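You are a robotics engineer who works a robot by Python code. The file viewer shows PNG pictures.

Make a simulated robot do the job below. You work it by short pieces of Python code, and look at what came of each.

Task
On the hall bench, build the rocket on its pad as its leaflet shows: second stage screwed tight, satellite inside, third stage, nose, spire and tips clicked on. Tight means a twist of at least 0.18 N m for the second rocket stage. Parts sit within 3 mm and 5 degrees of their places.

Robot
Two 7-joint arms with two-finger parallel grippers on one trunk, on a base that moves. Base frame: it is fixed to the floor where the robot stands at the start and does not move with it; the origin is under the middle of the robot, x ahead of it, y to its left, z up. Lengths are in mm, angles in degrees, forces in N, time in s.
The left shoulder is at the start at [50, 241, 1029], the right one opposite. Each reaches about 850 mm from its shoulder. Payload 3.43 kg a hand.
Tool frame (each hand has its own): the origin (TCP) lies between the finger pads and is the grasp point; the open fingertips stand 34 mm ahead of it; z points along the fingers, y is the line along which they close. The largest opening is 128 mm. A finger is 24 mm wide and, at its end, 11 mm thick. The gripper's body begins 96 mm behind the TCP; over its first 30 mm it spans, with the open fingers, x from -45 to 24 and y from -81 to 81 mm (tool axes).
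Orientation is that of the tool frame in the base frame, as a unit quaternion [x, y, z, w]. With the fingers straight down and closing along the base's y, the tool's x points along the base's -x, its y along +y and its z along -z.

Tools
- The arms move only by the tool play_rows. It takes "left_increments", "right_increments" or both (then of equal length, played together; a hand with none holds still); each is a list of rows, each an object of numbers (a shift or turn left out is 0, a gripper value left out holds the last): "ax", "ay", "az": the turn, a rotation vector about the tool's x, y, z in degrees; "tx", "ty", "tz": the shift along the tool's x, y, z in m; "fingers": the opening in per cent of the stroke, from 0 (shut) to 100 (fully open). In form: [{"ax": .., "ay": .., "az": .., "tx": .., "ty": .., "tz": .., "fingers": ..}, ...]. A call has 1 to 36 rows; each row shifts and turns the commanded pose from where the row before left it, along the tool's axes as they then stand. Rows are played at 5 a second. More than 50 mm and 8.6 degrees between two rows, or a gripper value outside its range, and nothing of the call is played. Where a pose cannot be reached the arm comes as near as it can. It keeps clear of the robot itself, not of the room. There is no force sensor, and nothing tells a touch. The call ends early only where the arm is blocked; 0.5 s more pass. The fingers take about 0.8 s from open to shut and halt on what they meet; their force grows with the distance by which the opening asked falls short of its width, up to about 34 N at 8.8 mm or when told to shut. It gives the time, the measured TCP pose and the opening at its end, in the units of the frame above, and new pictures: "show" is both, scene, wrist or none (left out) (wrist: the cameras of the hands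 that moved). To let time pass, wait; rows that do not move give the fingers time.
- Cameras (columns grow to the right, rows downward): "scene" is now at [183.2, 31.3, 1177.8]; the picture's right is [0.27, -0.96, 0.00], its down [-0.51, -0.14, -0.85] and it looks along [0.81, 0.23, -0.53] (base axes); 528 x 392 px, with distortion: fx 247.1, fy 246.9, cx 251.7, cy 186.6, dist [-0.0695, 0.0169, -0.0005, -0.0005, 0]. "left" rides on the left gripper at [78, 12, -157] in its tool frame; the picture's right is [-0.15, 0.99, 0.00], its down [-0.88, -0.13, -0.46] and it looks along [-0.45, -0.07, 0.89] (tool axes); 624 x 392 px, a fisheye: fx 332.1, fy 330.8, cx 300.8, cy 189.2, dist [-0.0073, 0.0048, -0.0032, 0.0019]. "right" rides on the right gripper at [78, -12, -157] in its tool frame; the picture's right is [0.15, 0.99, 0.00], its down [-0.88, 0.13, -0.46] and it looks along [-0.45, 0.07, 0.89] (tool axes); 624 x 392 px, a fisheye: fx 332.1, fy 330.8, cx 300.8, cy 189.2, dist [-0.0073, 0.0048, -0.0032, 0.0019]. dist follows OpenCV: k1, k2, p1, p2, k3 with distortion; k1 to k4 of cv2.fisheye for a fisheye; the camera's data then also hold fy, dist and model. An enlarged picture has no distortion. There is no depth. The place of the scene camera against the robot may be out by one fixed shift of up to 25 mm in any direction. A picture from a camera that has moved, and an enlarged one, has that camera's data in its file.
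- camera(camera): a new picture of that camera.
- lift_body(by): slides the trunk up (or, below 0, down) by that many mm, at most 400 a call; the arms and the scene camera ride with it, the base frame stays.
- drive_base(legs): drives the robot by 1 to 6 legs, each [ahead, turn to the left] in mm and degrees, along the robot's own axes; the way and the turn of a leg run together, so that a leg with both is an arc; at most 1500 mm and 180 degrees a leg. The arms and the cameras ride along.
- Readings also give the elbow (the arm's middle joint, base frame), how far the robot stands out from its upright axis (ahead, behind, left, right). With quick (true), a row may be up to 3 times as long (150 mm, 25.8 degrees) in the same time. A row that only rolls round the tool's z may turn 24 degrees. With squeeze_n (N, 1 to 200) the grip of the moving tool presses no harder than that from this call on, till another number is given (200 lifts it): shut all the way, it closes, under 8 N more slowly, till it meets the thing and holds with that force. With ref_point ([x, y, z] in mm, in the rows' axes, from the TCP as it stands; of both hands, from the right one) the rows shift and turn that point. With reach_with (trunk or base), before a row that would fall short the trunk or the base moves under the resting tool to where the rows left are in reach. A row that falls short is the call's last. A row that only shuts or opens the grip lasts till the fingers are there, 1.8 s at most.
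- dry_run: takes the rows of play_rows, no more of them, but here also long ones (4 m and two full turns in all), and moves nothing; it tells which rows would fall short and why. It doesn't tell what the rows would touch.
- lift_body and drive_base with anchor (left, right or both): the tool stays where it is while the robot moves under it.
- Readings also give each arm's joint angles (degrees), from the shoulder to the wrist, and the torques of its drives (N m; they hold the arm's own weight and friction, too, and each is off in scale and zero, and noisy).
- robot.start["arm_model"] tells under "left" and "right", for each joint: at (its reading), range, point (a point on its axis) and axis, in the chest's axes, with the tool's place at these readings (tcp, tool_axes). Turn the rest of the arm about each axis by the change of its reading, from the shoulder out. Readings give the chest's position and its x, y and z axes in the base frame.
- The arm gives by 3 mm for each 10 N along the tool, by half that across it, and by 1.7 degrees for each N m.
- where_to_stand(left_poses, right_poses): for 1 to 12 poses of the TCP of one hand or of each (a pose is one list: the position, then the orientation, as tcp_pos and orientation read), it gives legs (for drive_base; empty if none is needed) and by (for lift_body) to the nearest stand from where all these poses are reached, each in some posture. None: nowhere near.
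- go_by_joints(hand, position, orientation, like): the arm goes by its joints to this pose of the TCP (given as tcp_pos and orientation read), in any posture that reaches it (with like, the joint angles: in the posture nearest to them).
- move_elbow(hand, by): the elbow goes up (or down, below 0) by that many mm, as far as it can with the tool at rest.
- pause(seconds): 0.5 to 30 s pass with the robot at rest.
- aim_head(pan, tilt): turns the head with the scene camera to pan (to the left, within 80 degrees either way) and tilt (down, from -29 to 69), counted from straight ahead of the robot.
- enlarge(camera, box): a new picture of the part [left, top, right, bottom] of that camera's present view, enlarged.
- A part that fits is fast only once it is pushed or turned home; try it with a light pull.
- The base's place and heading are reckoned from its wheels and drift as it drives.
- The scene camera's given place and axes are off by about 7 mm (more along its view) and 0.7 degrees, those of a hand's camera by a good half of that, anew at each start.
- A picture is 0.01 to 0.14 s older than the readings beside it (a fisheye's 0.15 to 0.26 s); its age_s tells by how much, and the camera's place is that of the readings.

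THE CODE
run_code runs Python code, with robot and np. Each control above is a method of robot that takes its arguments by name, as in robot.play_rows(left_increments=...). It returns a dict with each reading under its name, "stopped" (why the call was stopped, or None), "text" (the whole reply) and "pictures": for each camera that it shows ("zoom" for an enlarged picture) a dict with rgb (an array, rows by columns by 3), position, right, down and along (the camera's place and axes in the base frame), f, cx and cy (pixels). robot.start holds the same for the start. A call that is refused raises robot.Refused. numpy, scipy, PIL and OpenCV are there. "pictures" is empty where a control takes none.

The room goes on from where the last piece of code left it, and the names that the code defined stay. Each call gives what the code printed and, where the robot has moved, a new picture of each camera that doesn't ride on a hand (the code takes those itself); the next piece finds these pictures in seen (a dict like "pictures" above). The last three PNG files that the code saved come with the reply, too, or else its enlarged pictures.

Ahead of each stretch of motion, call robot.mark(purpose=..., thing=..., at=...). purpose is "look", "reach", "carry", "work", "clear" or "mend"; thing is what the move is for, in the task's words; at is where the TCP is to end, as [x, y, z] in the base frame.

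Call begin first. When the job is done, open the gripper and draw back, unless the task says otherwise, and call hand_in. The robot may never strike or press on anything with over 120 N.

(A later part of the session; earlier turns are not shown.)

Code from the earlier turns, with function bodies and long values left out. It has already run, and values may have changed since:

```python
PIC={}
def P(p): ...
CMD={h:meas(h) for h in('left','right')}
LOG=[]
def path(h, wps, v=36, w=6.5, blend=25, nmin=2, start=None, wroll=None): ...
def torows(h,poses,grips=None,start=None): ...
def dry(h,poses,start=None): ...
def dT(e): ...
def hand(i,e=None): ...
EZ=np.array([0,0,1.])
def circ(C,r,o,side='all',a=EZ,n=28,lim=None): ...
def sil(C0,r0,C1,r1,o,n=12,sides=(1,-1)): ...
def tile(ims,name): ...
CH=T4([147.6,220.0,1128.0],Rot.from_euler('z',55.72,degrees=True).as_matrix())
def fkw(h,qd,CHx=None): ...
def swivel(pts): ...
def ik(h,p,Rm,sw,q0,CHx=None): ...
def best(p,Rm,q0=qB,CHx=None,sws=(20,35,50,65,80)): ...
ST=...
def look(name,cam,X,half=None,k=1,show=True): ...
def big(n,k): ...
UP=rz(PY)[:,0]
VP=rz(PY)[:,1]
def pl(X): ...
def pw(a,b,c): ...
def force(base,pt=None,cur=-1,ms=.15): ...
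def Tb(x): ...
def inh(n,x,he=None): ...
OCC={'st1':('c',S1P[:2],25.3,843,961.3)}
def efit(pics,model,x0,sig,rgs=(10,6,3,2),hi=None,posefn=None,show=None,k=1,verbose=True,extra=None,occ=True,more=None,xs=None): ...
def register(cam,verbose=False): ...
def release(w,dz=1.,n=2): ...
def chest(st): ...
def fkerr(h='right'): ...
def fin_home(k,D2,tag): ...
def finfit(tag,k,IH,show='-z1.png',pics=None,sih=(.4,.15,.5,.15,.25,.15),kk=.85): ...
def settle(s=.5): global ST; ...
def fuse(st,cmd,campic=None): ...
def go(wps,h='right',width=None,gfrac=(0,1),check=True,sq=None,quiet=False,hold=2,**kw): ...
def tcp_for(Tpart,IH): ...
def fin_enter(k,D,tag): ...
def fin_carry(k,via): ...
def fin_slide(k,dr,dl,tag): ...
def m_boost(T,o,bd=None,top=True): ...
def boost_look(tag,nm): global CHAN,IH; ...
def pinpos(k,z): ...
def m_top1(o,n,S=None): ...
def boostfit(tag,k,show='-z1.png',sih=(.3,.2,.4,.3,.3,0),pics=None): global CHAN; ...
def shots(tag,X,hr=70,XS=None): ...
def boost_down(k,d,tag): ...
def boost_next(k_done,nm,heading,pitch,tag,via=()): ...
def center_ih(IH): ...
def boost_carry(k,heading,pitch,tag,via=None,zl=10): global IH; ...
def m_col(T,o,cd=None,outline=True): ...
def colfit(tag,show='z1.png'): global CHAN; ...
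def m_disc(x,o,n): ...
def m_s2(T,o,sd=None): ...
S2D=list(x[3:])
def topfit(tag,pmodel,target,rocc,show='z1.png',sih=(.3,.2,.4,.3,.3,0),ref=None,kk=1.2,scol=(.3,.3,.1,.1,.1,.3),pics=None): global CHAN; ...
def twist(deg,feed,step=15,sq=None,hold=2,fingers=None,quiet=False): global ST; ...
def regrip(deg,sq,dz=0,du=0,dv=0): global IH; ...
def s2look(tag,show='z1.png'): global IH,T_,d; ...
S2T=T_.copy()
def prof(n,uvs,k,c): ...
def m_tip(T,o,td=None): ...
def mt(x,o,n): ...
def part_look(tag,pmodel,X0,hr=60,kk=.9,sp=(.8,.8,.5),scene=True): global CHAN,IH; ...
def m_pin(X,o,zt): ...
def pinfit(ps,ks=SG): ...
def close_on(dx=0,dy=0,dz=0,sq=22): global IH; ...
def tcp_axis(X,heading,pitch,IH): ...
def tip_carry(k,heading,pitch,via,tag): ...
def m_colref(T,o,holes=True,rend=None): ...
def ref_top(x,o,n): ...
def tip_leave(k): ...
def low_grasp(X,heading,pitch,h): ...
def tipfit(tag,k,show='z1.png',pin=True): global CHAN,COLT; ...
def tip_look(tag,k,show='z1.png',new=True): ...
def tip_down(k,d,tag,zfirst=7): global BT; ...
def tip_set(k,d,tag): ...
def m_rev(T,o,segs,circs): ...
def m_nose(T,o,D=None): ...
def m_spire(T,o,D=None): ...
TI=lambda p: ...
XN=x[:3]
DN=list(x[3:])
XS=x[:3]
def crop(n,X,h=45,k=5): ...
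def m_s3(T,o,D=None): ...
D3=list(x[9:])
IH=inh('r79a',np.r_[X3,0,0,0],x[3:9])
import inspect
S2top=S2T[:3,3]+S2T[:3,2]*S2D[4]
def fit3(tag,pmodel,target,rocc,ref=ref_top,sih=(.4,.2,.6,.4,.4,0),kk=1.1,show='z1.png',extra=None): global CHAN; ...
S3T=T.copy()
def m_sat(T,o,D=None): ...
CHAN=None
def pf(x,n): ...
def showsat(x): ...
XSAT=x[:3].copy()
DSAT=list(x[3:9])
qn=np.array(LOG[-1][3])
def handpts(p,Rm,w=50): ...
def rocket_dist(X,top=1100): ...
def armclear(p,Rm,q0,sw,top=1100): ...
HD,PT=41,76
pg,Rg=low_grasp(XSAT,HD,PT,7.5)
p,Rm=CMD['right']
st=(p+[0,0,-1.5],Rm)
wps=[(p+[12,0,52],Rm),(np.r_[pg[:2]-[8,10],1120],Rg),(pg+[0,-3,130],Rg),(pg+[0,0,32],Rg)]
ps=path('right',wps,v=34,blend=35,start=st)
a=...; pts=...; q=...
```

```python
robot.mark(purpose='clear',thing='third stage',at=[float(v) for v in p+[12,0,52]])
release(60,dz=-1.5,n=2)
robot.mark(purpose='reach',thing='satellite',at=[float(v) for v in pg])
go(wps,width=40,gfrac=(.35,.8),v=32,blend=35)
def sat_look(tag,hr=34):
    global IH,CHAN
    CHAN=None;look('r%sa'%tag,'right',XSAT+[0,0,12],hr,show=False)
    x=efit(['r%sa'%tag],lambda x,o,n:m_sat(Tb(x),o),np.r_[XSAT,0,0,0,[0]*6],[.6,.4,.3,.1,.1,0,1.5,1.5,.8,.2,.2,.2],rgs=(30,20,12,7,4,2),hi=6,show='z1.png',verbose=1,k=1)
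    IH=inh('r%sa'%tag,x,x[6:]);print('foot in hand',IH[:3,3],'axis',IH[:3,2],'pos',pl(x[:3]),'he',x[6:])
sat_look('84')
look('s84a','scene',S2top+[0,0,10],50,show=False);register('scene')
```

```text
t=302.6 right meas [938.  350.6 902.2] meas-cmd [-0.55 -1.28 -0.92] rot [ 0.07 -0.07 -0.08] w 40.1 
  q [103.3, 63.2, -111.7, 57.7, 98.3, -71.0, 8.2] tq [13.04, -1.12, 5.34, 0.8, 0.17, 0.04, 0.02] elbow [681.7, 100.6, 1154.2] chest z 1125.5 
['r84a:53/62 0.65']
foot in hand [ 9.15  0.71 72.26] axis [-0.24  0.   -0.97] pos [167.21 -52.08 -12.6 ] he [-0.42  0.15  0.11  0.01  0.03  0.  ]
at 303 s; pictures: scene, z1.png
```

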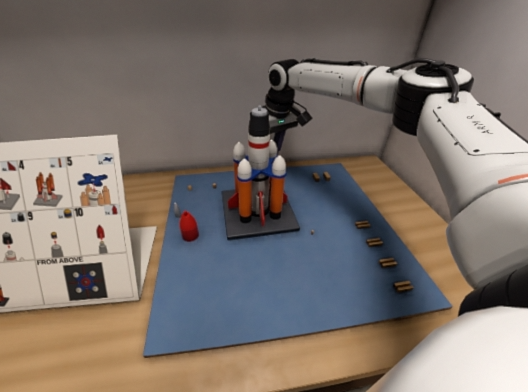

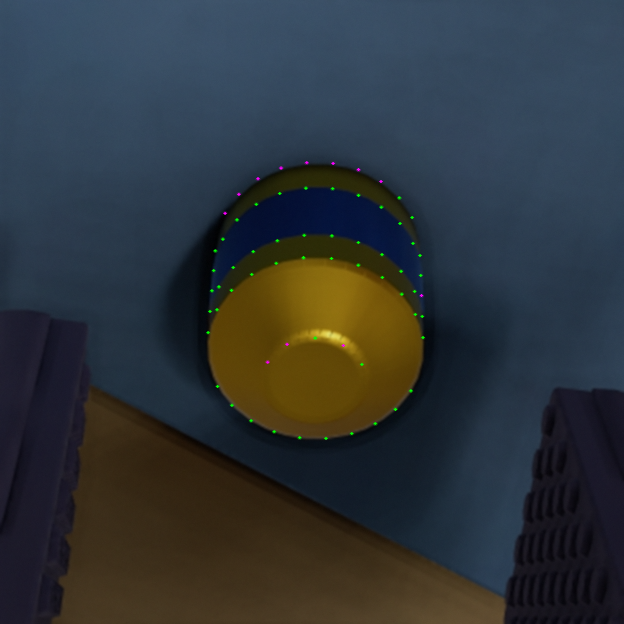

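```python
p,Rm=CMD['right']
robot.mark(purpose='reach',thing='satellite',at=[float(v) for v in p+Rm@[0,.6,0]-EZ*32])
go([(p+Rm@[0,.6,0]-EZ*32,Rm)],v=14,check=False)
sat_look('85')
```

```text
t=303.9 right meas [938.1 351.3 871.5] meas-cmd [-0.05 -1.04  0.38] rot [ 0.07 -0.07 -0.08] w 40.1 
  q [99.0, 63.0, -111.3, 57.7, 98.6, -67.1, 8.5] tq [13.04, -0.61, 5.12, 0.59, 0.24, 0.12, 0.03] elbow [684.6, 104.7, 1141.2] chest z 1125.5 
['r85a:44/62 0.53']
foot in hand [ 1.51 -0.78 41.71] axis [-0.24  0.   -0.97] pos [167.28 -52.1  -12.6 ] he [-0.91  0.06  0.16 -0.02  0.01  0.  ]
at 304 s; pictures: scene, z1.png
```

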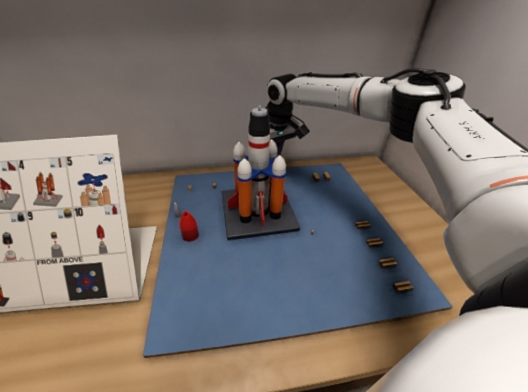

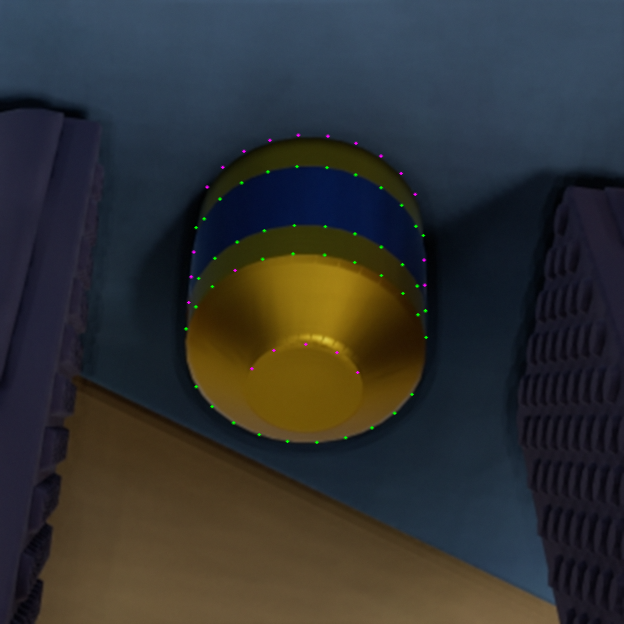

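```python
robot.mark(purpose='reach',thing='satellite',at=[float(v) for v in CMD['right'][0]])
close_on(0,-.6,0,sq=22)
print(IH)
# third stage as it stands (scene picture with the hand away)
S3F=S2top.copy()
SEAT=S3F+[0,0,47.0]
pT,RT=tcp_axis(SEAT+[0,0,9+5],17,76,IH)
p0,R0=CMD['right']
wps=[(p0+[0,-3,130],R0),(np.r_[p0[:2]-[12,10],pT[2]+14],R0),(pT+[0,0,14],RT),(pT,RT)]
ps=path('right',wps,v=34,blend=35);q=np.array(LOG[-1][3]);mins=[]
for a,b in ps:
    H=handpts(a,b,21);qq,e,c,pts=armclear(a,b,q,85);q=qq
    mins.append((rocket_dist(H),rocket_dist((a+b@IH[:3,3])[None]),240-max(pl(x)[0] for x in H),c))
print(np.round(mins).T);print(dry('right',ps)['text'])
w=float(ST['right_opening']) if 'right_opening' in ST else None
assert np.min(np.array(mins)[:,0])>4 and np.min(np.array(mins)[:,1])>2
robot.mark(purpose='carry',thing='satellite',at=[float(v) for v in pT])
go(wps,v=34,blend=35)
B86=len(LOG)-1
look('r86a','right',SEAT+[0,0,0],50,show=False);look('s86a','scene',SEAT+[0,0,-10],44,show=False);register('scene')
tile([big('r86a',1.1),big('s86a',1.3)],'z1.png')
```

```text
t=305.6 right meas [937.7 350.8 872.1] meas-cmd [-0.85 -1.08  0.98] rot [ 0.07 -0.07 -0.08] w 19.9 
  q [99.1, 63.2, -111.3, 57.8, 98.5, -67.1, 8.4] tq [12.47, -0.77, 5.19, 0.31, 0.29, 0.18, -0.02] elbow [681.7, 102.0, 1144.7] chest z 1125.5 
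[[-0.97  0.   -0.24  1.51]
 [ 0.    1.    0.    0.  ]
 [ 0.24  0.   -0.97 41.71]
 [ 0.    0.    0.    1.  ]]
[[ 34.  45.  51.  58.  64.  70.  89. 110. 114. 105.  80.  52.  29.  22.  20.  12.]
 [100. 100. 100. 104. 115. 113. 115. 125. 138. 127. 100.  69.  39.  18.  15.   5.]
 [ 31.  32.  32.  32.  34.  36.  39.  42.  47.  66.  98. 134. 170. 204. 225. 227.]
 [ 52.  62.  77.  96. 116. 137. 158. 176. 192. 206. 215. 220. 223. 226. 227. 220.]]
every row is in reach
t=309.3 right meas [ 759.3  349.8 1145.3] meas-cmd [-1.34 -0.74 -0.64] rot [-0.34  0.17 -0.35] w 19.9 
  q [134.2, 63.0, -103.5, 89.4, 96.6, -110.4, 62.2] tq [9.37, -4.47, 5.52, -0.14, -0.05, 0.08, -0.03] elbow [661.4, 70.4, 1237.1] chest z 1129.4
at 309 s; pictures: scene, z1.png
```

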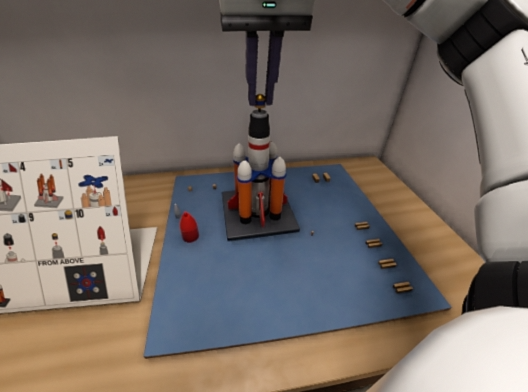

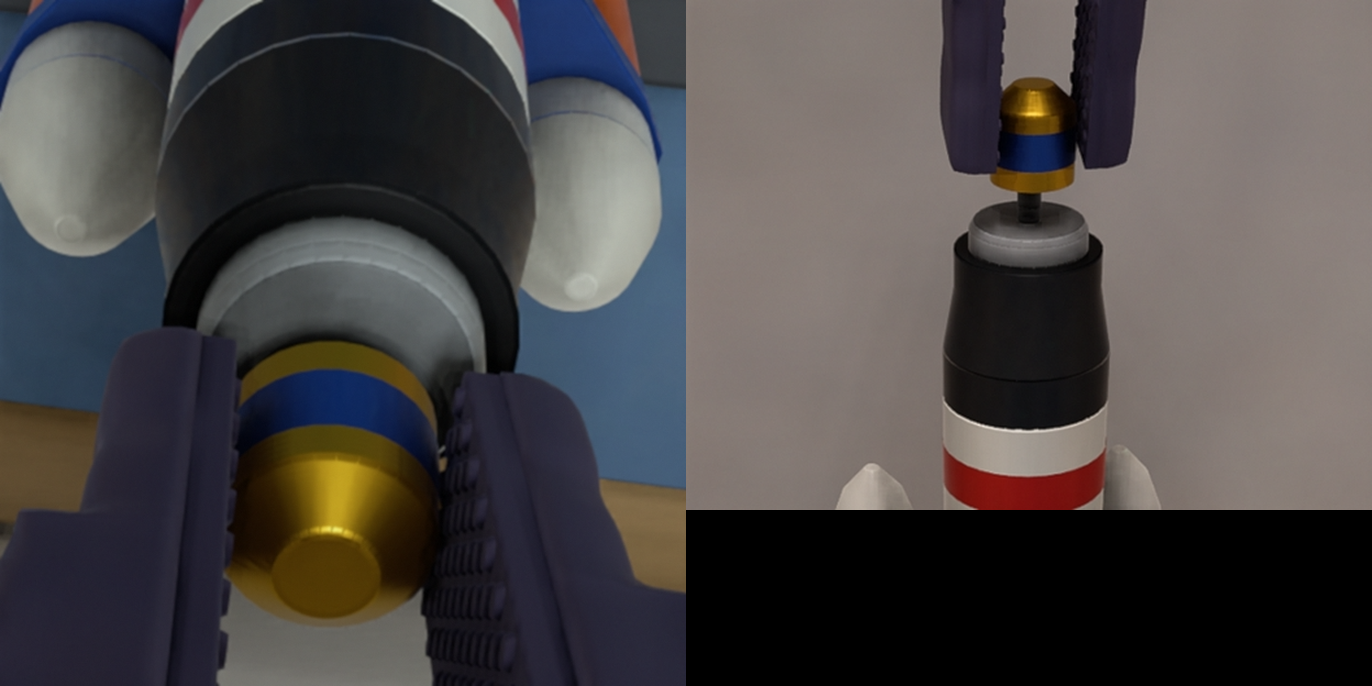

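```python
OCC['s3a']=('c',S2top[:2],21,1044,1058);OCC['s3b']=('c',S2top[:2],17.8,1058,1084);OCC['s3c']=('c',S2top[:2],14.3,1084,1090)
OCC.pop('s2b',None)
def up_(T,z): T=T.copy();T[:3,3]+=T[:3,2]*z;return T
def m_s2low(T,o):
    r,z0,z1,z2,H,rb,hb=S2D;a=T[:3,2];W=lambda z:T[:3,3]+a*z
    return [circ(W(z1),r+.2,o,'near',a,n=18),circ(W(z2),r+.2,o,'near',a,n=18)]+sil(W(30),r,W(H-1),r,o,n=8)
SATOCC=[(10,.5,17.5),(6,17.5,22)]
CHAN=None;pics=['r86a','s86a','s84a'];hp=P('r86a')['hp']
def mod(x,o,n):
    Ts=S2T@dT(x[12:18]);cs=m_s2low(Ts,o)+m_s3(up_(Ts,S2D[4]),o,x[24:33])
    if n!='s84a': cs+=m_sat(hand(hp,x[:6])@IH@dT(x[6:12]),o,x[18:24])
    return cs
def more(x,n):
    T=hand(hp,x[:6])@IH@dT(x[6:12]);return [] if n=='s84a' else [('c',T[:3,3]+T[:3,2]*(a+b)/2,r,T[2,3]+a,T[2,3]+b) for r,a,b in SATOCC]
x0=np.r_[np.zeros(18),DSAT,D3];x0[23]=25;x0[[27+1,27+3,27+5]]+=.7
x=efit(pics,mod,x0,[1.,1.,1.,.2,.2,.2,.5,.2,.6,.5,.5,0,.5,.5,.3,.25,.25,0,.2,.5,.5,.5,.5,1.5,.2,.5,0,.3,.7,.3,.7,.2,1.],rgs=(14,10,7,5,3,2),hi=0,show='z1.png',k=1,verbose=1,more=more)
print('he',x[:6],'ih',x[6:12],'s2',x[12:18]);print('DSAT',x[18:24],'D3',x[24:])
T=hand(hp,x[:6])@IH@dT(x[6:12]);Ts=S2T@dT(x[12:18]);tg=up_(Ts,S2D[4]+x[30])[:3,3];print(pl(T[:3,3])-pl(tg),np.degrees([T[:3,2]@UP,T[:3,2]@VP]),pl(tg))
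```

```text
['r86a:120/137 0.52', 's86a:167/178 0.52', 's84a:144/152 0.48']
he [-1.33 -0.05 -1.3  -0.17  0.12 -0.  ] ih [ 0.54 -0.25 -0.54  0.09 -0.15  0.  ] s2 [ 0.09 -0.03  0.09 -0.03  0.08  0.  ]
DSAT [10.32  4.78 13.69 17.91  5.51 25.1 ] D3 [21.76 14.01 13.   18.9  40.87 15.12 47.32  2.9  56.42]
[-1.46 -0.64 11.08] [0.29 0.19] [ -0.66   0.49 248.31]
at 309 s; pictures: z1.png
```

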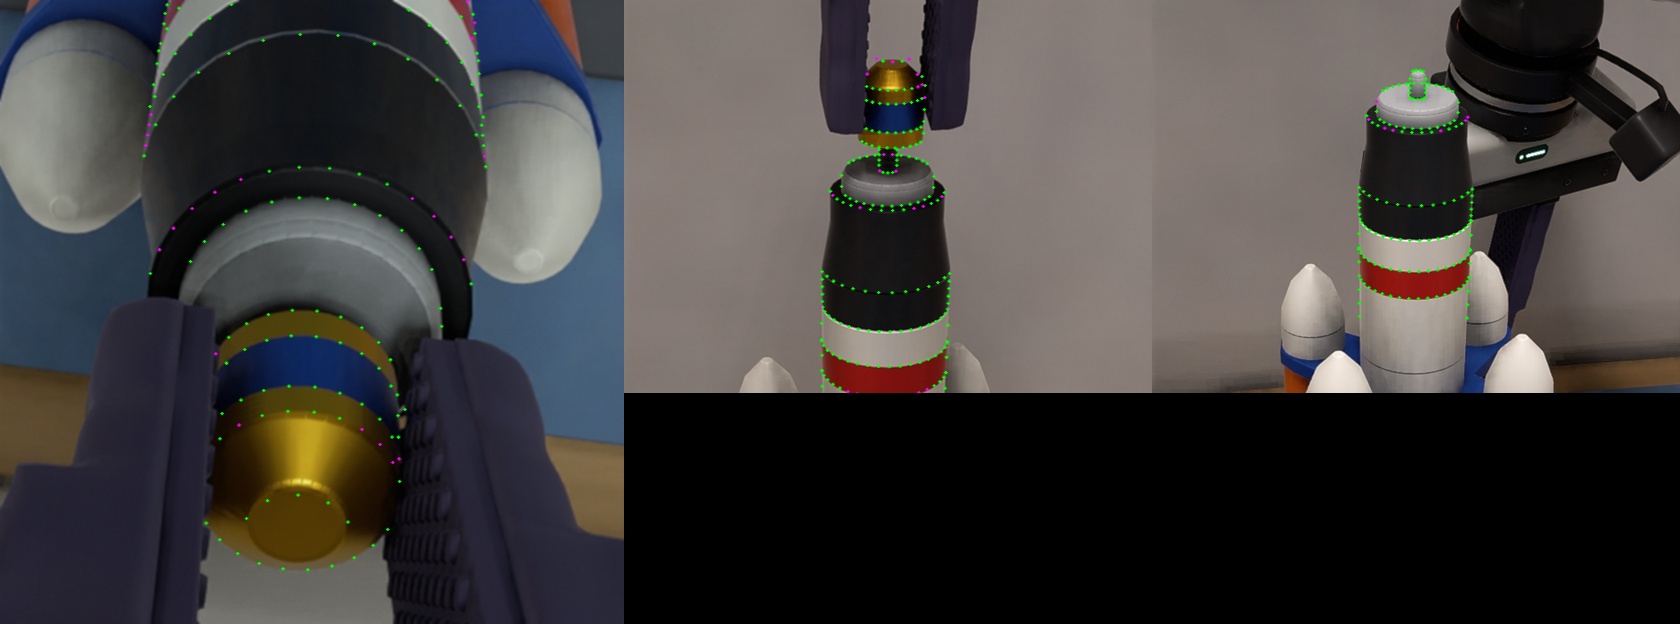

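```python
DSAT=list(x[18:24]);D3=list(x[24:33])
def fit4(tag,pmodel,zt,rocc,sih=(.5,.2,.6,.5,.5,0),ih0=np.zeros(6),extra=None,kk=1.1,show='z1.png',rgs=(14,10,7,5,3,2)):
    global CHAN
    CHAN=None;pics=['r%sa'%tag,'s%sa'%tag];hp=P(pics[0])['hp']
    Tf=lambda x:hand(hp,x[:6])@IH@dT(x[6:12])
    def mod(x,o,n):
        Ts=S2T@dT(x[12:18]);return m_s2low(Ts,o)+m_s3(up_(Ts,S2D[4]),o)+pmodel(Tf(x),o)+(extra(Ts,o,n) if extra else [])
    def more(x,n): T=Tf(x);return [('c',T[:3,3]+T[:3,2]*(a+b)/2,r,T[2,3]+a,T[2,3]+b) for r,a,b in rocc]
    x=efit(pics,mod,np.r_[np.zeros(6),ih0,np.zeros(6)],[1.,1.,1.,.2,.2,.2,*sih,.5,.5,.3,.25,.25,0],rgs=rgs,hi=0,show=show,k=kk,verbose=1,more=more)
    T=Tf(x);Ts=S2T@dT(x[12:18]);tg=up_(Ts,S2D[4]+zt)[:3,3];d=pl(T[:3,3])-pl(tg)
    print('foot - target (u,v,z)',d,'lean',np.degrees([T[:3,2]@UP,T[:3,2]@VP]),'| he',x[:6],'ih',x[6:11],'s2',x[12:17],'tg',pl(tg));fit4.x=x;fit4.Ts=Ts;return d,T
ihs=x[6:12].copy()
p,Rm=CMD['right'];dl=UP*1.35+VP*.6
robot.mark(purpose='carry',thing='satellite',at=[float(v) for v in p+dl-EZ*4.5])
go([(p+dl-EZ*.3,Rm),(p+dl-EZ*4.5,Rm)],v=2,blend=.8,check=False)
force([B86],SEAT)
look('r87a','right',SEAT+[0,0,0],50,show=False);look('s87a','scene',SEAT+[0,0,-10],44,show=False);register('scene')
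d,T=fit4('87',m_sat,D3[6],SATOCC,ih0=ihs)
```

```text
t=310.8 right meas [ 761.7  351.4 1141.4] meas-cmd [-0.02 -0.15 -0.04] rot [-0.34  0.17 -0.35] w 19.9 
  q [135.6, 62.8, -105.9, 89.1, 97.2, -109.2, 61.8] tq [9.28, -4.41, 5.27, 0.03, 0.01, 0.11, 0.03] elbow [660.3, 71.6, 1238.6] chest z 1128.4 
force on hand (u,v,z) N [ 0.19 -0.26  0.63] moment [-0.    0.03  0.05] dtq [-0.09  0.06 -0.25  0.17  0.06  0.03  0.06]
['r87a:111/126 0.52', 's87a:158/179 0.49']
foot - target (u,v,z) [ 0.71 -0.13  7.82] lean [0.24 0.32] | he [-1.17  0.06 -1.57 -0.07  0.09  0.  ] ih [ 0.59 -0.26 -0.5  -0.12 -0.14] s2 [ 0.21  0.05 -0.03 -0.02  0.13] tg [ -0.42   0.55 248.19]
at 311 s; pictures: scene, z1.png
```

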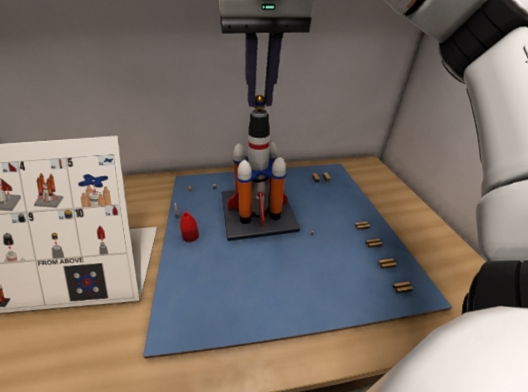

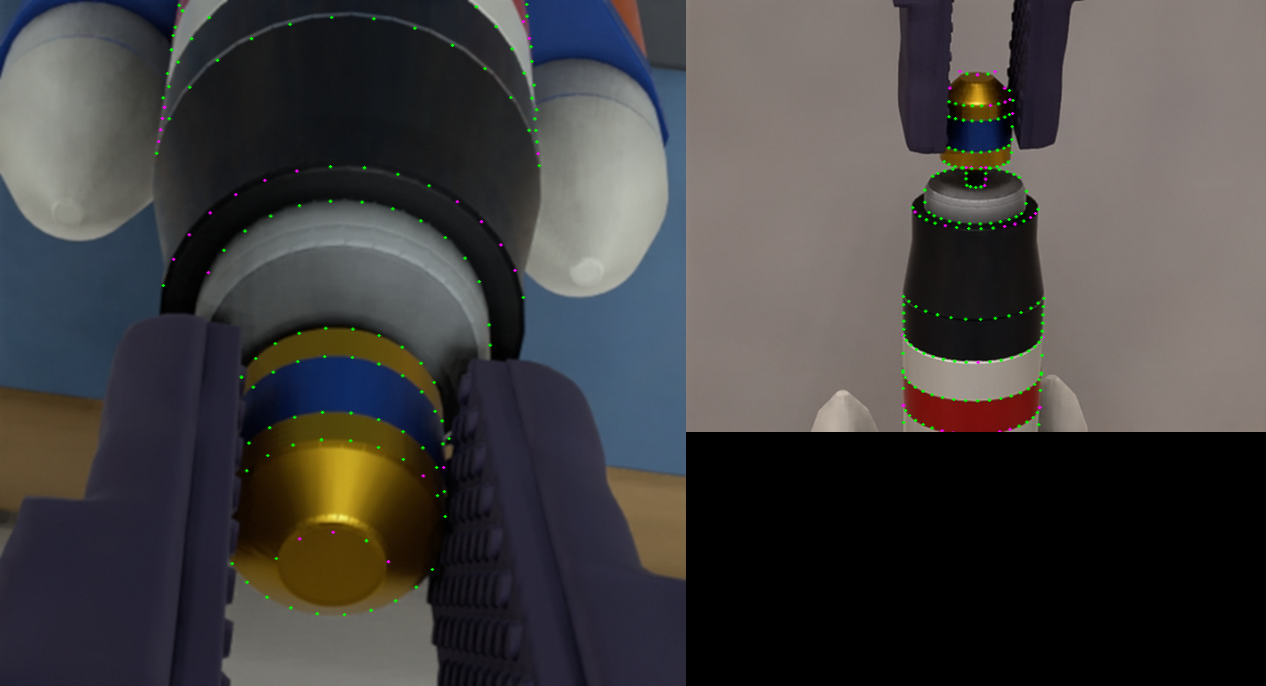

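```python
B87=len(LOG)-1
p,Rm=CMD['right'];dl=-UP*.45
robot.mark(purpose='carry',thing='satellite',at=[float(v) for v in p+dl-EZ*10])
go([(p+dl-EZ*1.5,Rm),(p+dl-EZ*10,Rm)],v=2.6,blend=.8,check=False)
force([B86,B87],SEAT)
look('r88a','right',SEAT+[0,0,0],50,show=False);look('s88a','scene',SEAT+[0,0,-10],44,show=False);register('scene')
d,T=fit4('88',m_sat,D3[6],SATOCC,ih0=ihs,sih=(.6,.2,1.2,1,1,0))
```

```text
t=312.5 right meas [ 760.2  350.8 1134.5] meas-cmd [-1.1  -0.6   3.06] rot [-0.21 -0.04 -0.23] w 19.9 
  q [134.9, 63.5, -105.9, 90.6, 96.7, -108.4, 62.6] tq [7.6, -4.91, 3.73, 0.44, 0.6, 0.28, 0.0] elbow [660.5, 66.6, 1232.4] chest z 1128.5 
force on hand (u,v,z) N [ 0.49 -1.94  4.74] moment [ 0.07 -0.02  0.01] dtq [-1.72 -0.47 -1.66  0.49  0.62  0.19  0.  ]
['r88a:95/104 0.54', 's88a:140/156 0.52']
foot - target (u,v,z) [ 0.01 -0.04  0.48] lean [-0.09  0.27] | he [-1.52  0.2  -0.42 -0.12  0.1   0.  ] ih [ 0.73 -0.26 -0.69 -0.04 -0.21] s2 [ 0.33  0.33 -0.04 -0.14  0.11] tg [ -0.34   1.09 248.17]
at 313 s; pictures: scene, z1.png
```

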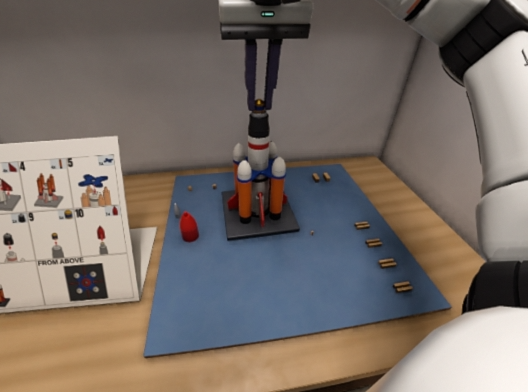

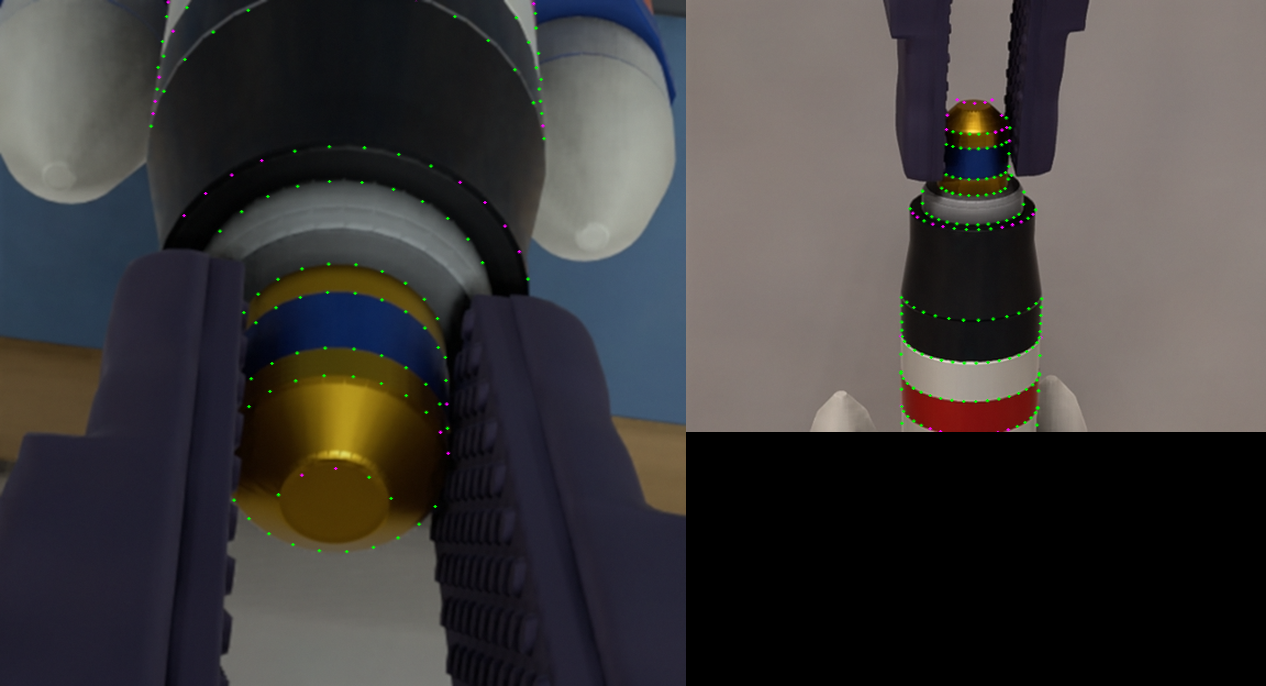

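```python
def leaf_dist(X):
    L=np.array([pl(x) for x in X]);z=X[:,2]
    a=np.array([-199,830.]);b=np.array([-42,1078.]);t=np.clip(((np.c_[L[:,0],z]-a)@(b-a))/((b-a)@(b-a)),0,1);d=np.linalg.norm(np.c_[L[:,0],z]-(a+t[:,None]*(b-a)),axis=1)
    return np.hypot(d,np.maximum(248-L[:,1],0)).min()
def handpts(p,Rm,w=50):
    L=[]
    for sy in (-1,1):
        for z in (34,15,0,-30,-60,-96):
            for xx in (-12,12): L.append([xx,sy*(w/2+11+(0 if z>0 else 8)),z])
    for z in (-96,-110,-126,-140,-155):
        for xx in (-45,-22,0,24):
            for yy in np.linspace(-81,81,9): L.append([xx,yy,z])
    for xx in (50,80,112):
        for yy in (-38,-12,14):
            for z in (-140,-165,-195): L.append([xx,yy,z])
    for z in (-160,-200,-240,-280):
        for an in np.radians(np.arange(0,360,30)): L.append([45*np.cos(an),45*np.sin(an),z])
    return np.array(L)@Rm.T+p
qn=np.array(LOG[-1][3])
for nm,X,h,w,top in (('nose',XN,10,58,1117),('spire',XS,6,34,1160)):
    print(nm,pl(X),'pitch:',list(range(90,59,-5)))
    for hd in range(-30,111,10):
        row=[]
        for pt in range(90,59,-5):
            pg,Rg=low_grasp(X,hd,pt,h);H=handpts(pg,Rg,w)
            qq,e,c,pts=armclear(pg,Rg,np.r_[100,40,-110,65,100,-80,70-hd],80,top)
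            row.append('%3.0f/%3.0f/%3.0f'%(rocket_dist(H,top),leaf_dist(H),c))
        print('%4d'%hd,'  '.join(row))
print([n for n in PIC if 'leaf' in n.lower() or n.startswith('s0') or n.startswith('s1') and len(n)<4][:20])
look('s88L','scene',pw(-120,400,110),70,show=False);tile([big('s88L',2)],'z1.png')
```

```text
nose [-54.3  167.44 -13.15] pitch: [90, 85, 80, 75, 70, 65, 60]
 -30  51/ 17/ 34   63/ 16/ 45   74/ 13/ 54   78/  4/ 62   78/  1/ 68   79/  1/ 73   79/  1/ 77
 -20  37/ 30/ 34   49/ 24/ 46   60/ 14/ 56   72/  6/ 63   72/  1/ 69   72/  4/ 73   73/  0/ 77
 -10  27/ 28/ 34   37/ 14/ 46   48/  2/ 56   59/  2/ 64   67/  2/ 71   67/  0/ 76   68/  0/ 78
   0  25/ 18/ 34   30/  7/ 46   38/  4/ 57   47/  2/ 66   57/  1/ 73   63/  2/ 78   63/  0/ 81
  10  32/  6/ 34   31/  3/ 46   34/  0/ 57   39/  1/ 67   46/  1/ 75   54/  5/ 82   61/  0/ 86
  20  36/  2/ 34   36/  1/ 45   36/  1/ 57   36/  2/ 67   38/  2/ 77   44/  5/ 85   50/  1/ 92
  30  37/  3/ 34   36/  5/ 44   36/  4/ 55   36/  6/ 67   36/  6/ 78   37/  9/ 88   39/  9/ 96
  40  33/  6/ 34   33/  4/ 43   33/  3/ 53   33/  6/ 65   33/ 10/ 76   33/ 13/ 88   33/ 15/ 98
  50  35/  4/ 34   28/  1/ 41   26/  5/ 51   26/ 10/ 61   26/ 14/ 73   26/ 19/ 85   26/ 27/ 93
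  60  42/  1/ 34   30/  4/ 40   20/  8/ 47   15/ 14/ 56   15/ 22/ 68   15/ 31/ 77   15/ 41/ 82
  70  45/  1/ 34   39/  5/ 38   25/ 14/ 43   12/ 23/ 51    3/ 34/ 59    0/ 45/ 66    1/ 56/ 65
  80  28/  3/ 34   28/ 13/ 36   26/ 24/ 38   22/ 36/ 42    5/ 48/ 47    0/ 59/ 52    0/ 70/ 49
  90  10/ 14/ 34    9/ 26/ 33    8/ 38/ 33    7/ 50/ 34    8/ 61/ 35    2/ 73/ 34    0/ 84/ 34
 100   7/ 27/ 34    0/ 39/ 31    1/ 50/ 28    0/ 62/ 25    0/ 74/ 22    0/ 86/ 16    0/ 98/ 12
 110   9/ 37/ 34    0/ 49/ 29    0/ 61/ 22    0/ 73/ 16    0/ 85/  9    0/ 97/ -1    0/105/ -9
spire [ 15.05 199.19 -12.72] pitch: [90, 85, 80, 75, 70, 65, 60]
 -30  63/  0/ 23   70/  3/ 34   78/  4/ 46   87/  1/ 57   97/  0/ 67   97/  1/ 77   97/  0/ 86
 -20  62/  4/ 23   68/  0/ 33   73/  1/ 44   79/  2/ 53   86/  1/ 62   94/  0/ 70   95/  1/ 77
 -10  59/  1/ 23   67/  1/ 32   72/  1/ 41   75/  2/ 50   79/  1/ 58   84/  2/ 65   90/  0/ 71
   0  57/  2/ 23   62/  5/ 30   69/  3/ 38   74/  4/ 47   75/  0/ 55   77/  2/ 61   80/  1/ 67
  10  62/ 20/ 23   63/ 20/ 29   66/  8/ 36   70/  5/ 44   72/  2/ 52   73/  2/ 59   73/  1/ 65
  20  67/ 33/ 23   66/ 20/ 27   65/ 12/ 34   64/  7/ 41   63/ 11/ 49   62/  3/ 57   62/  3/ 64
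  30  66/ 32/ 23   62/ 23/ 25   59/ 18/ 30   55/ 10/ 37   52/  1/ 45   49/  6/ 54   47/  0/ 62
  40  65/ 31/ 23   62/ 21/ 23   56/ 10/ 26   48/  1/ 33   41/  6/ 41   37/  4/ 49   33/  1/ 57
  50  62/ 23/ 23   60/ 13/ 20   56/ 10/ 23   49/ 10/ 27   37/ 11/ 34   26/ 11/ 42   19/  9/ 50
  60  46/ 16/ 23   39/ 16/ 18   36/ 15/ 19   36/ 15/ 21   36/ 15/ 26   30/ 15/ 32   17/ 22/ 39
  70  38/ 20/ 23   25/ 18/ 16   14/ 18/ 14    9/ 17/ 15   10/ 18/ 17    9/ 27/ 19    9/ 34/ 24
  80  41/ 19/ 23   26/ 18/ 14   10/ 18/  9    0/ 19/  7    0/ 29/  7    0/ 39/  6    0/ 46/  6
  90  35/ 17/ 23   26/ 17/ 12   14/ 17/  5    0/ 29/ -0    0/ 40/ -4    0/ 50/ -8    0/ 58/-14
 100  32/ 14/ 23   17/ 14/ 11    4/ 27/  1    0/ 41/ -7    0/ 52/-14    0/ 61/-22    0/ 71/-32
 110  37/  9/ 23   22/ 23/ 10    8/ 39/ -2    0/ 53/-13    0/ 64/-23    0/ 74/-35    0/ 85/-46
[]
at 313 s; pictures: z1.png
```

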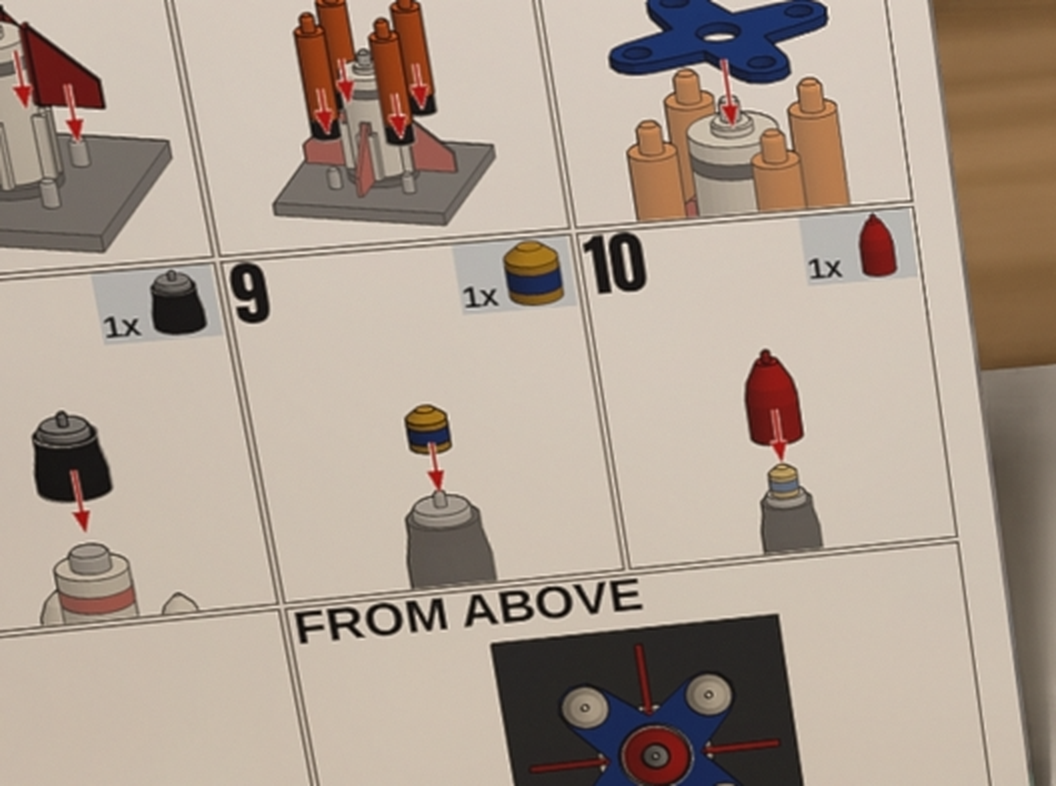

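```python
def chk(wps,w,top,start=None,v=34,blend=35,sw=82,q=None,held=False):
    ps=path('right',wps,v=v,blend=blend,start=start);q=np.array(LOG[-1][3]) if q is None else q;m=[]
    for a,b in ps:
        H=handpts(a,b,w);qq,e,c,pts=armclear(a,b,q,sw,top);q=qq
        m.append((rocket_dist(H,top),leaf_dist(H),c)+((rocket_dist((a+b@IH[:3,3])[None],top),) if held else ()))
    print(np.round(m).T.astype(int));return ps
p,Rm=CMD['right']
for HD,PT in ((-20,86),(-20,83)):
    pg,Rg=low_grasp(XN,HD,PT,9)
    wps=[(p+[0,0,34],Rm),(np.r_[pg[:2]+[8,-20],1160],Rg),(pg+[0,0,150],Rg),(pg,Rg)]
    ps=chk(wps,60,1117,start=(p+[0,0,2],Rm))
    print(dry('right',ps)['text'])
    for hd in (-20,0,15):
        pp,Rp=low_grasp(S2top+[0,0,41+40],hd,PT,9)
        d=robot.dry_run(right_increments=torows('right',wps+[(np.r_[pg[:2],pp[2]],Rg),(pp,Rp),(pp-[0,0,46],Rp)]))
        print(HD,PT,hd,np.round(pp),d['text'][:400],best(pp,Rp,qn,sws=(40,50,60,70,80,90,100)))
print(robot.start['arm_model']['right']['joints'] if 'joints' in robot.start['arm_model']['right'] else robot.start['arm_model']['right'])
```

```text
[[ 23  16  16  18  40  67  92 108  99  84  80  81  77  59  46  46  46]
 [211 199 177 154 131 109  88  68  55  43  37  30  13  11  11  21  27]
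 [210 217 213 208 202 196 190 178 160 140 120 100  81  64  51  44  42]]
every row is in reach
-20 86 -20 [ 767.  354. 1168.] every row is in reach (np.float64(8.41686322359784), 70, array([ 151.,   47., -139.,   70.,  120., -105.,   85.]), np.float64(0.0))
-20 86 0 [ 767.  353. 1168.] every row is in reach (np.float64(7.004824212283609), 70, array([ 153.,   47., -140.,   72.,  121., -103.,   66.]), np.float64(0.0))
-20 86 15 [ 767.  352. 1168.] every row is in reach (np.float64(7.523935651297736), 80, array([ 147.,   52., -128.,   72.,  114., -107.,   53.]), np.float64(0.0))
[[ 23  16  16  19  41  68  93 108  99  83  80  82  77  65  53  53  53]
 [211 199 177 153 130 108  87  67  55  42  34  25   8   3   4  13  20]
 [210 217 214 208 202 197 190 178 160 140 121 103  84  69  56  50  49]]
every row is in reach
-20 83 -20 [ 765.  354. 1168.] every row is in reach (np.float64(9.097549122487067), 70, array([ 152.,   47., -138.,   73.,  118., -104.,   87.]), np.float64(0.0))
-20 83 0 [ 765.  353. 1168.] every row is in reach (np.float64(7.778963421119802), 80, array([ 148.,   52., -127.,   75.,  112., -107.,   70.]), np.float64(0.0))
-20 83 15 [ 765.  352. 1168.] every row is in reach (np.float64(9.536362968134378), 80, array([ 150.,   53., -129.,   76.,  113., -105.,   55.]), np.float64(0.0))
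{'at': [116.66, 12.59, -64.38, 96.12, -57.52, 115.16, -82.94], 'range': [[-66.0, 170.0], [-23.0, 147.0], [-147.0, 147.0], [2.0, 144.0], [-164.0, 164.0], [-115.0, 115.0], [-172.0, 172.0]], 'point': [[50.0, -176.8, 0.0], [50.0, -241.2, 0.0], [131.1, -261.4, 40.7], [320.0, -291.1, 145.2], [326.6, -207.4, 195.8], [304.0, -24.1, 282.6], [304.0, -24.1, 227.6]], 'axis': [[0.0, -1.0, 0.0], [0.4487, 0.0, -0.8937], [0.8722, -0.218, 0.4379], [-0.4888, -0.422, 0.7635], [-0.1112, 0.8982, 0.4253], [-0.9924, -0.1229, 0.0001], [-0.0001, 0.0001, -1.0]], 'slides': [False, False, False, False, False, False, False], 'tcp': [303.9, -24.1, 46.6], 'tool_axes': [[-1.0, 0.0, 0.0001], [0.0, 1.0, 0.0001], [-0.0001, 0.0001, -1.0]]}
at 313 s; pictures: scene
```

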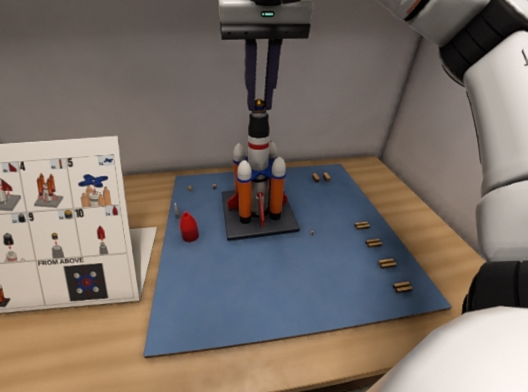

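```python
HD,PT=-20,87
pg,Rg=low_grasp(XN,HD,PT,9)
hx=np.array([np.cos(np.radians(HD)),np.sin(np.radians(HD)),0])
p,Rm=CMD['right']
wps=[(p+[0,0,36],Rm),(np.r_[(pg+hx*26)[:2],1160],Rg),(pg+hx*26+[0,0,95],Rg),(pg+hx*8+[0,0,30],Rg),(pg,Rg)]
ps=chk(wps,60,1117,start=(p+[0,0,2.5],Rm),blend=28,v=32)
lm=min(leaf_dist(handpts(a,b,60)) for a,b in ps);print(lm)
assert lm>20
robot.mark(purpose='clear',thing='satellite',at=[float(v) for v in p+[0,0,36]])
release(42,dz=2.5,n=2)
robot.mark(purpose='reach',thing='nose',at=[float(v) for v in pg])
go(wps,width=60,gfrac=(.1,.5),v=32,blend=28)
part_look('89',m_nose,XN,hr=75,sp=(1.2,1.2,.5))
look('s89t','scene',SEAT+[0,0,-10],44,show=False);tile([big('s89t',1.3)],'z2.png')
```

```text
[[ 23  18  15  16  31  57  83 100 100  79  65  62  58  53  39  35  41  44]
 [211 202 181 158 135 113  93  75  63  59  57  55  40  34  27  23  27  29]
 [209 218 214 206 199 193 187 177 161 142 123 103  83  65  51  43  41  41]]
23.15288080129067
t=317.7 right meas [662.7 495.7 873.7] meas-cmd [-0.19  1.05  0.69] rot [-0.17  0.   -0.06] w 59.8 
  q [106.1, 42.0, -117.7, 87.9, 100.3, -75.6, 117.7] tq [14.96, 0.44, 6.0, 0.5, 0.17, -0.03, 0.06] elbow [665.9, 207.8, 1186.8] chest z 1129.2 
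['r89a:62/73 0.54', 's89a:54/57 0.47']
foot in hand [ 2.56 -1.67 40.29] axis [-0.06 -0.   -1.  ] pos [-56.28 167.37 -12.89] he [-0.48 -0.48 -2.94 -0.16 -0.24 -0.  ]
at 318 s; pictures: scene, z1.png, z2.png
```

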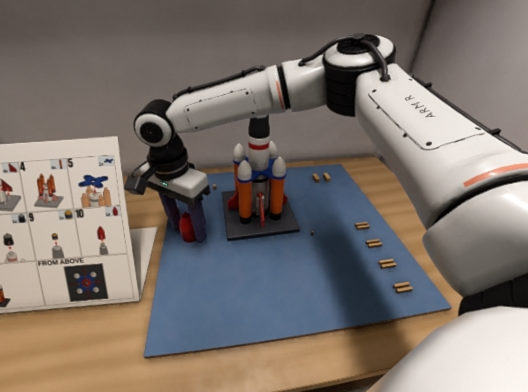

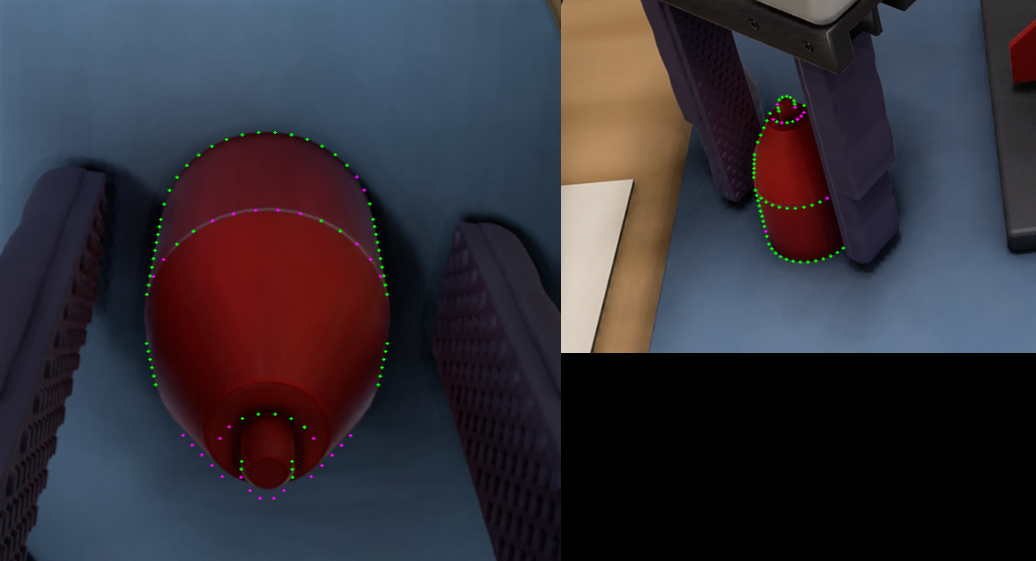

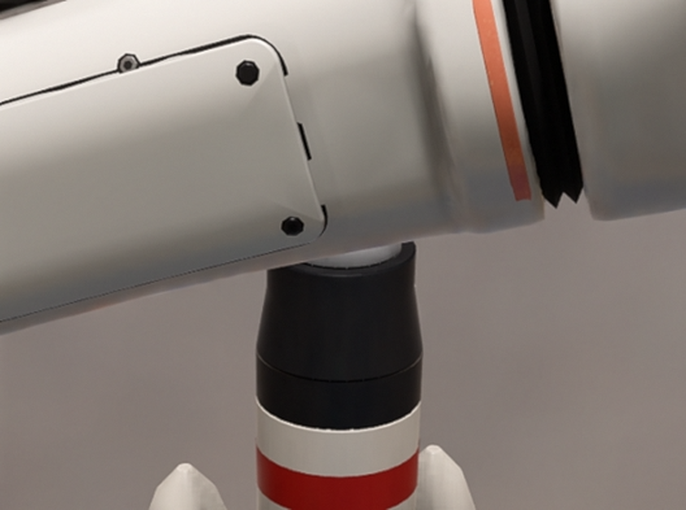

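```python
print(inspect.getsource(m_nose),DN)
def m_nose(T,o,D=None):
    r,zs,r1,z1,r2,z2,rp,zp=DN if D is None else D
    return m_rev(T,o,[(r,0,r,zs,6),(r-.2,zs+2,r1,z1,3),(r1,z1,r2,z2,5),(rp,z2+.5,rp,zp-1.2,3)],[(r,0,'near',16),(r,zs,'n2',10),(r2,z2,'n2',8),(r2,z2,'f2',6),(rp,z2,'n2',4),(rp-.6,zp,'f2',4)])
DN0=[19.0,33,16.2,48.6,7.5,67,3.0,74.5]
CHAN=None
x=efit(['r89a','s89a'],lambda x,o,n:m_nose(Tb(x),o,x[12:]),np.r_[XN+UP*-1.5,0,0,0,[0]*6,DN0],[1.2,1.2,.4,.1,.1,0,1.,1.,1.,.2,.2,.2,.3,1.5,.7,0,1,2,.3,2],rgs=(20,14,10,6,3,2),hi=6,show='z1.png',verbose=1,k=1.1)
print(pl(x[:3]),x[6:12],x[12:],efit.sd[12:]);print(inh('r89a',x,x[6:12])[:3,3])
```

```text
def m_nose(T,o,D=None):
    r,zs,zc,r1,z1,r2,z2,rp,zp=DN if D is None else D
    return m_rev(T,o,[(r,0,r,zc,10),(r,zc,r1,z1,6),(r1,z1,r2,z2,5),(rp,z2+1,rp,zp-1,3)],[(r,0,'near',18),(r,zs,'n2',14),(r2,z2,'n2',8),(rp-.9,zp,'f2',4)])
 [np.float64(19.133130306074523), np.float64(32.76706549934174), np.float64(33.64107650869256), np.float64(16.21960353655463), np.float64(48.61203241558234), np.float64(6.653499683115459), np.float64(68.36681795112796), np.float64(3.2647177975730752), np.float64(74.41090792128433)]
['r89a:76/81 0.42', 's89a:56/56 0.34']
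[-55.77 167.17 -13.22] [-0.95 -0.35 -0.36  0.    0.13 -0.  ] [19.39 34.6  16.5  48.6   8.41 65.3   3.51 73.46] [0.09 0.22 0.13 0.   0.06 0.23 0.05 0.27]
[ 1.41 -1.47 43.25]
at 318 s; pictures: z1.png
```

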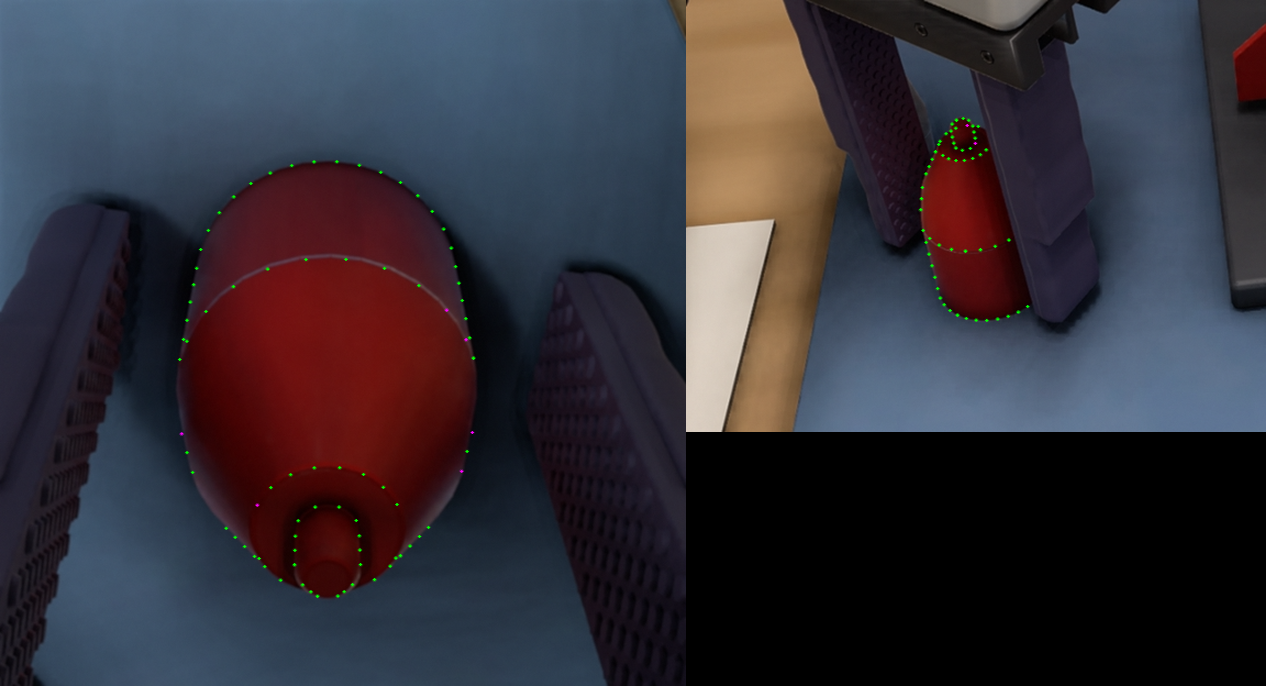

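```python
DN=list(x[12:]);IH=inh('r89a',x,x[6:12])
robot.mark(purpose='reach',thing='nose',at=[float(v) for v in CMD['right'][0]])
close_on(.2,-1.3,0,sq=200)
print(IH[:3,3],IH[:3,2])
NSEAT=S2top+[0,0,D3[4]]
pT,RT=tcp_axis(NSEAT+[0,0,33],-2,87,IH)
p0,R0=CMD['right']
wps=[(p0+hx*3+[0,0,30],R0),(p0+hx*26+[0,0,95],R0),(np.r_[(p0+hx*26)[:2],pT[2]+14],R0),(pT+[0,0,14],RT),(pT,RT)]
ps=chk(wps,39,1117,blend=28,v=32,held=True)
print(dry('right',ps)['text'])
assert min(leaf_dist(handpts(a,b,39)) for a,b in ps)>18
robot.mark(purpose='carry',thing='nose',at=[float(v) for v in pT])
go(wps,v=32,blend=28)
B90=len(LOG)-1
look('r90a','right',NSEAT+[0,0,35],70,show=False);look('s90a','scene',NSEAT+[0,0,25],50,show=False);register('scene')
NOCC=[(18.8,.5,34),(16,34,48),(8,48,65)]
d,T=fit4('90',m_nose,D3[4],NOCC)
```

```text
t=318.7 right meas [663.3 493.7 873.8] meas-cmd [1.04 0.2  0.8 ] rot [-0.05 -0.02 -0.06] w 37.3 
  q [106.1, 42.2, -117.6, 88.1, 100.3, -75.6, 117.7] tq [14.66, 0.45, 5.91, 0.55, 0.2, -0.11, 0.05] elbow [666.2, 209.5, 1186.2] chest z 1129.2 
[ 1.21  0.   43.25] [-0.05  0.   -1.  ]
[[ 43  37  46  60  64  68  73  88 105 107  95  69  42  25  24  23  17]
 [ 23  19  28  35  43  63  64  65  70  82 103 127 153 180 207 225 225]
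 [ 43  47  56  70  88 108 127 146 165 181 192 197 202 207 212 213 207]
 [100  94  86  83  93  99 101 110 126 134 121  94  65  36  15  10   1]]
every row is in reach
t=322.6 right meas [ 769.6  354.5 1162.5] meas-cmd [1.62 1.39 1.26] rot [-0.05  0.32 -0.41] w 37.3 
  q [138.0, 53.9, -114.3, 70.4, 107.8, -113.0, 71.9] tq [11.3, -5.82, 5.05, -0.21, 0.26, -0.12, 0.06] elbow [650.6, 104.3, 1267.9] chest z 1129.3 
['r90a:180/193 0.48', 's90a:112/123 0.44']
foot - target (u,v,z) [ 0.43  0.29 31.65] lean [ 0.33 -0.12] | he [-0.6   0.48 -1.34 -0.07  0.02  0.  ] ih [-0.3  -0.13 -0.67  0.07  0.02] s2 [ 0.41  0.08  0.15 -0.12 -0.03] tg [ -0.52   0.78 241.92]
at 323 s; pictures: scene, z1.png
```

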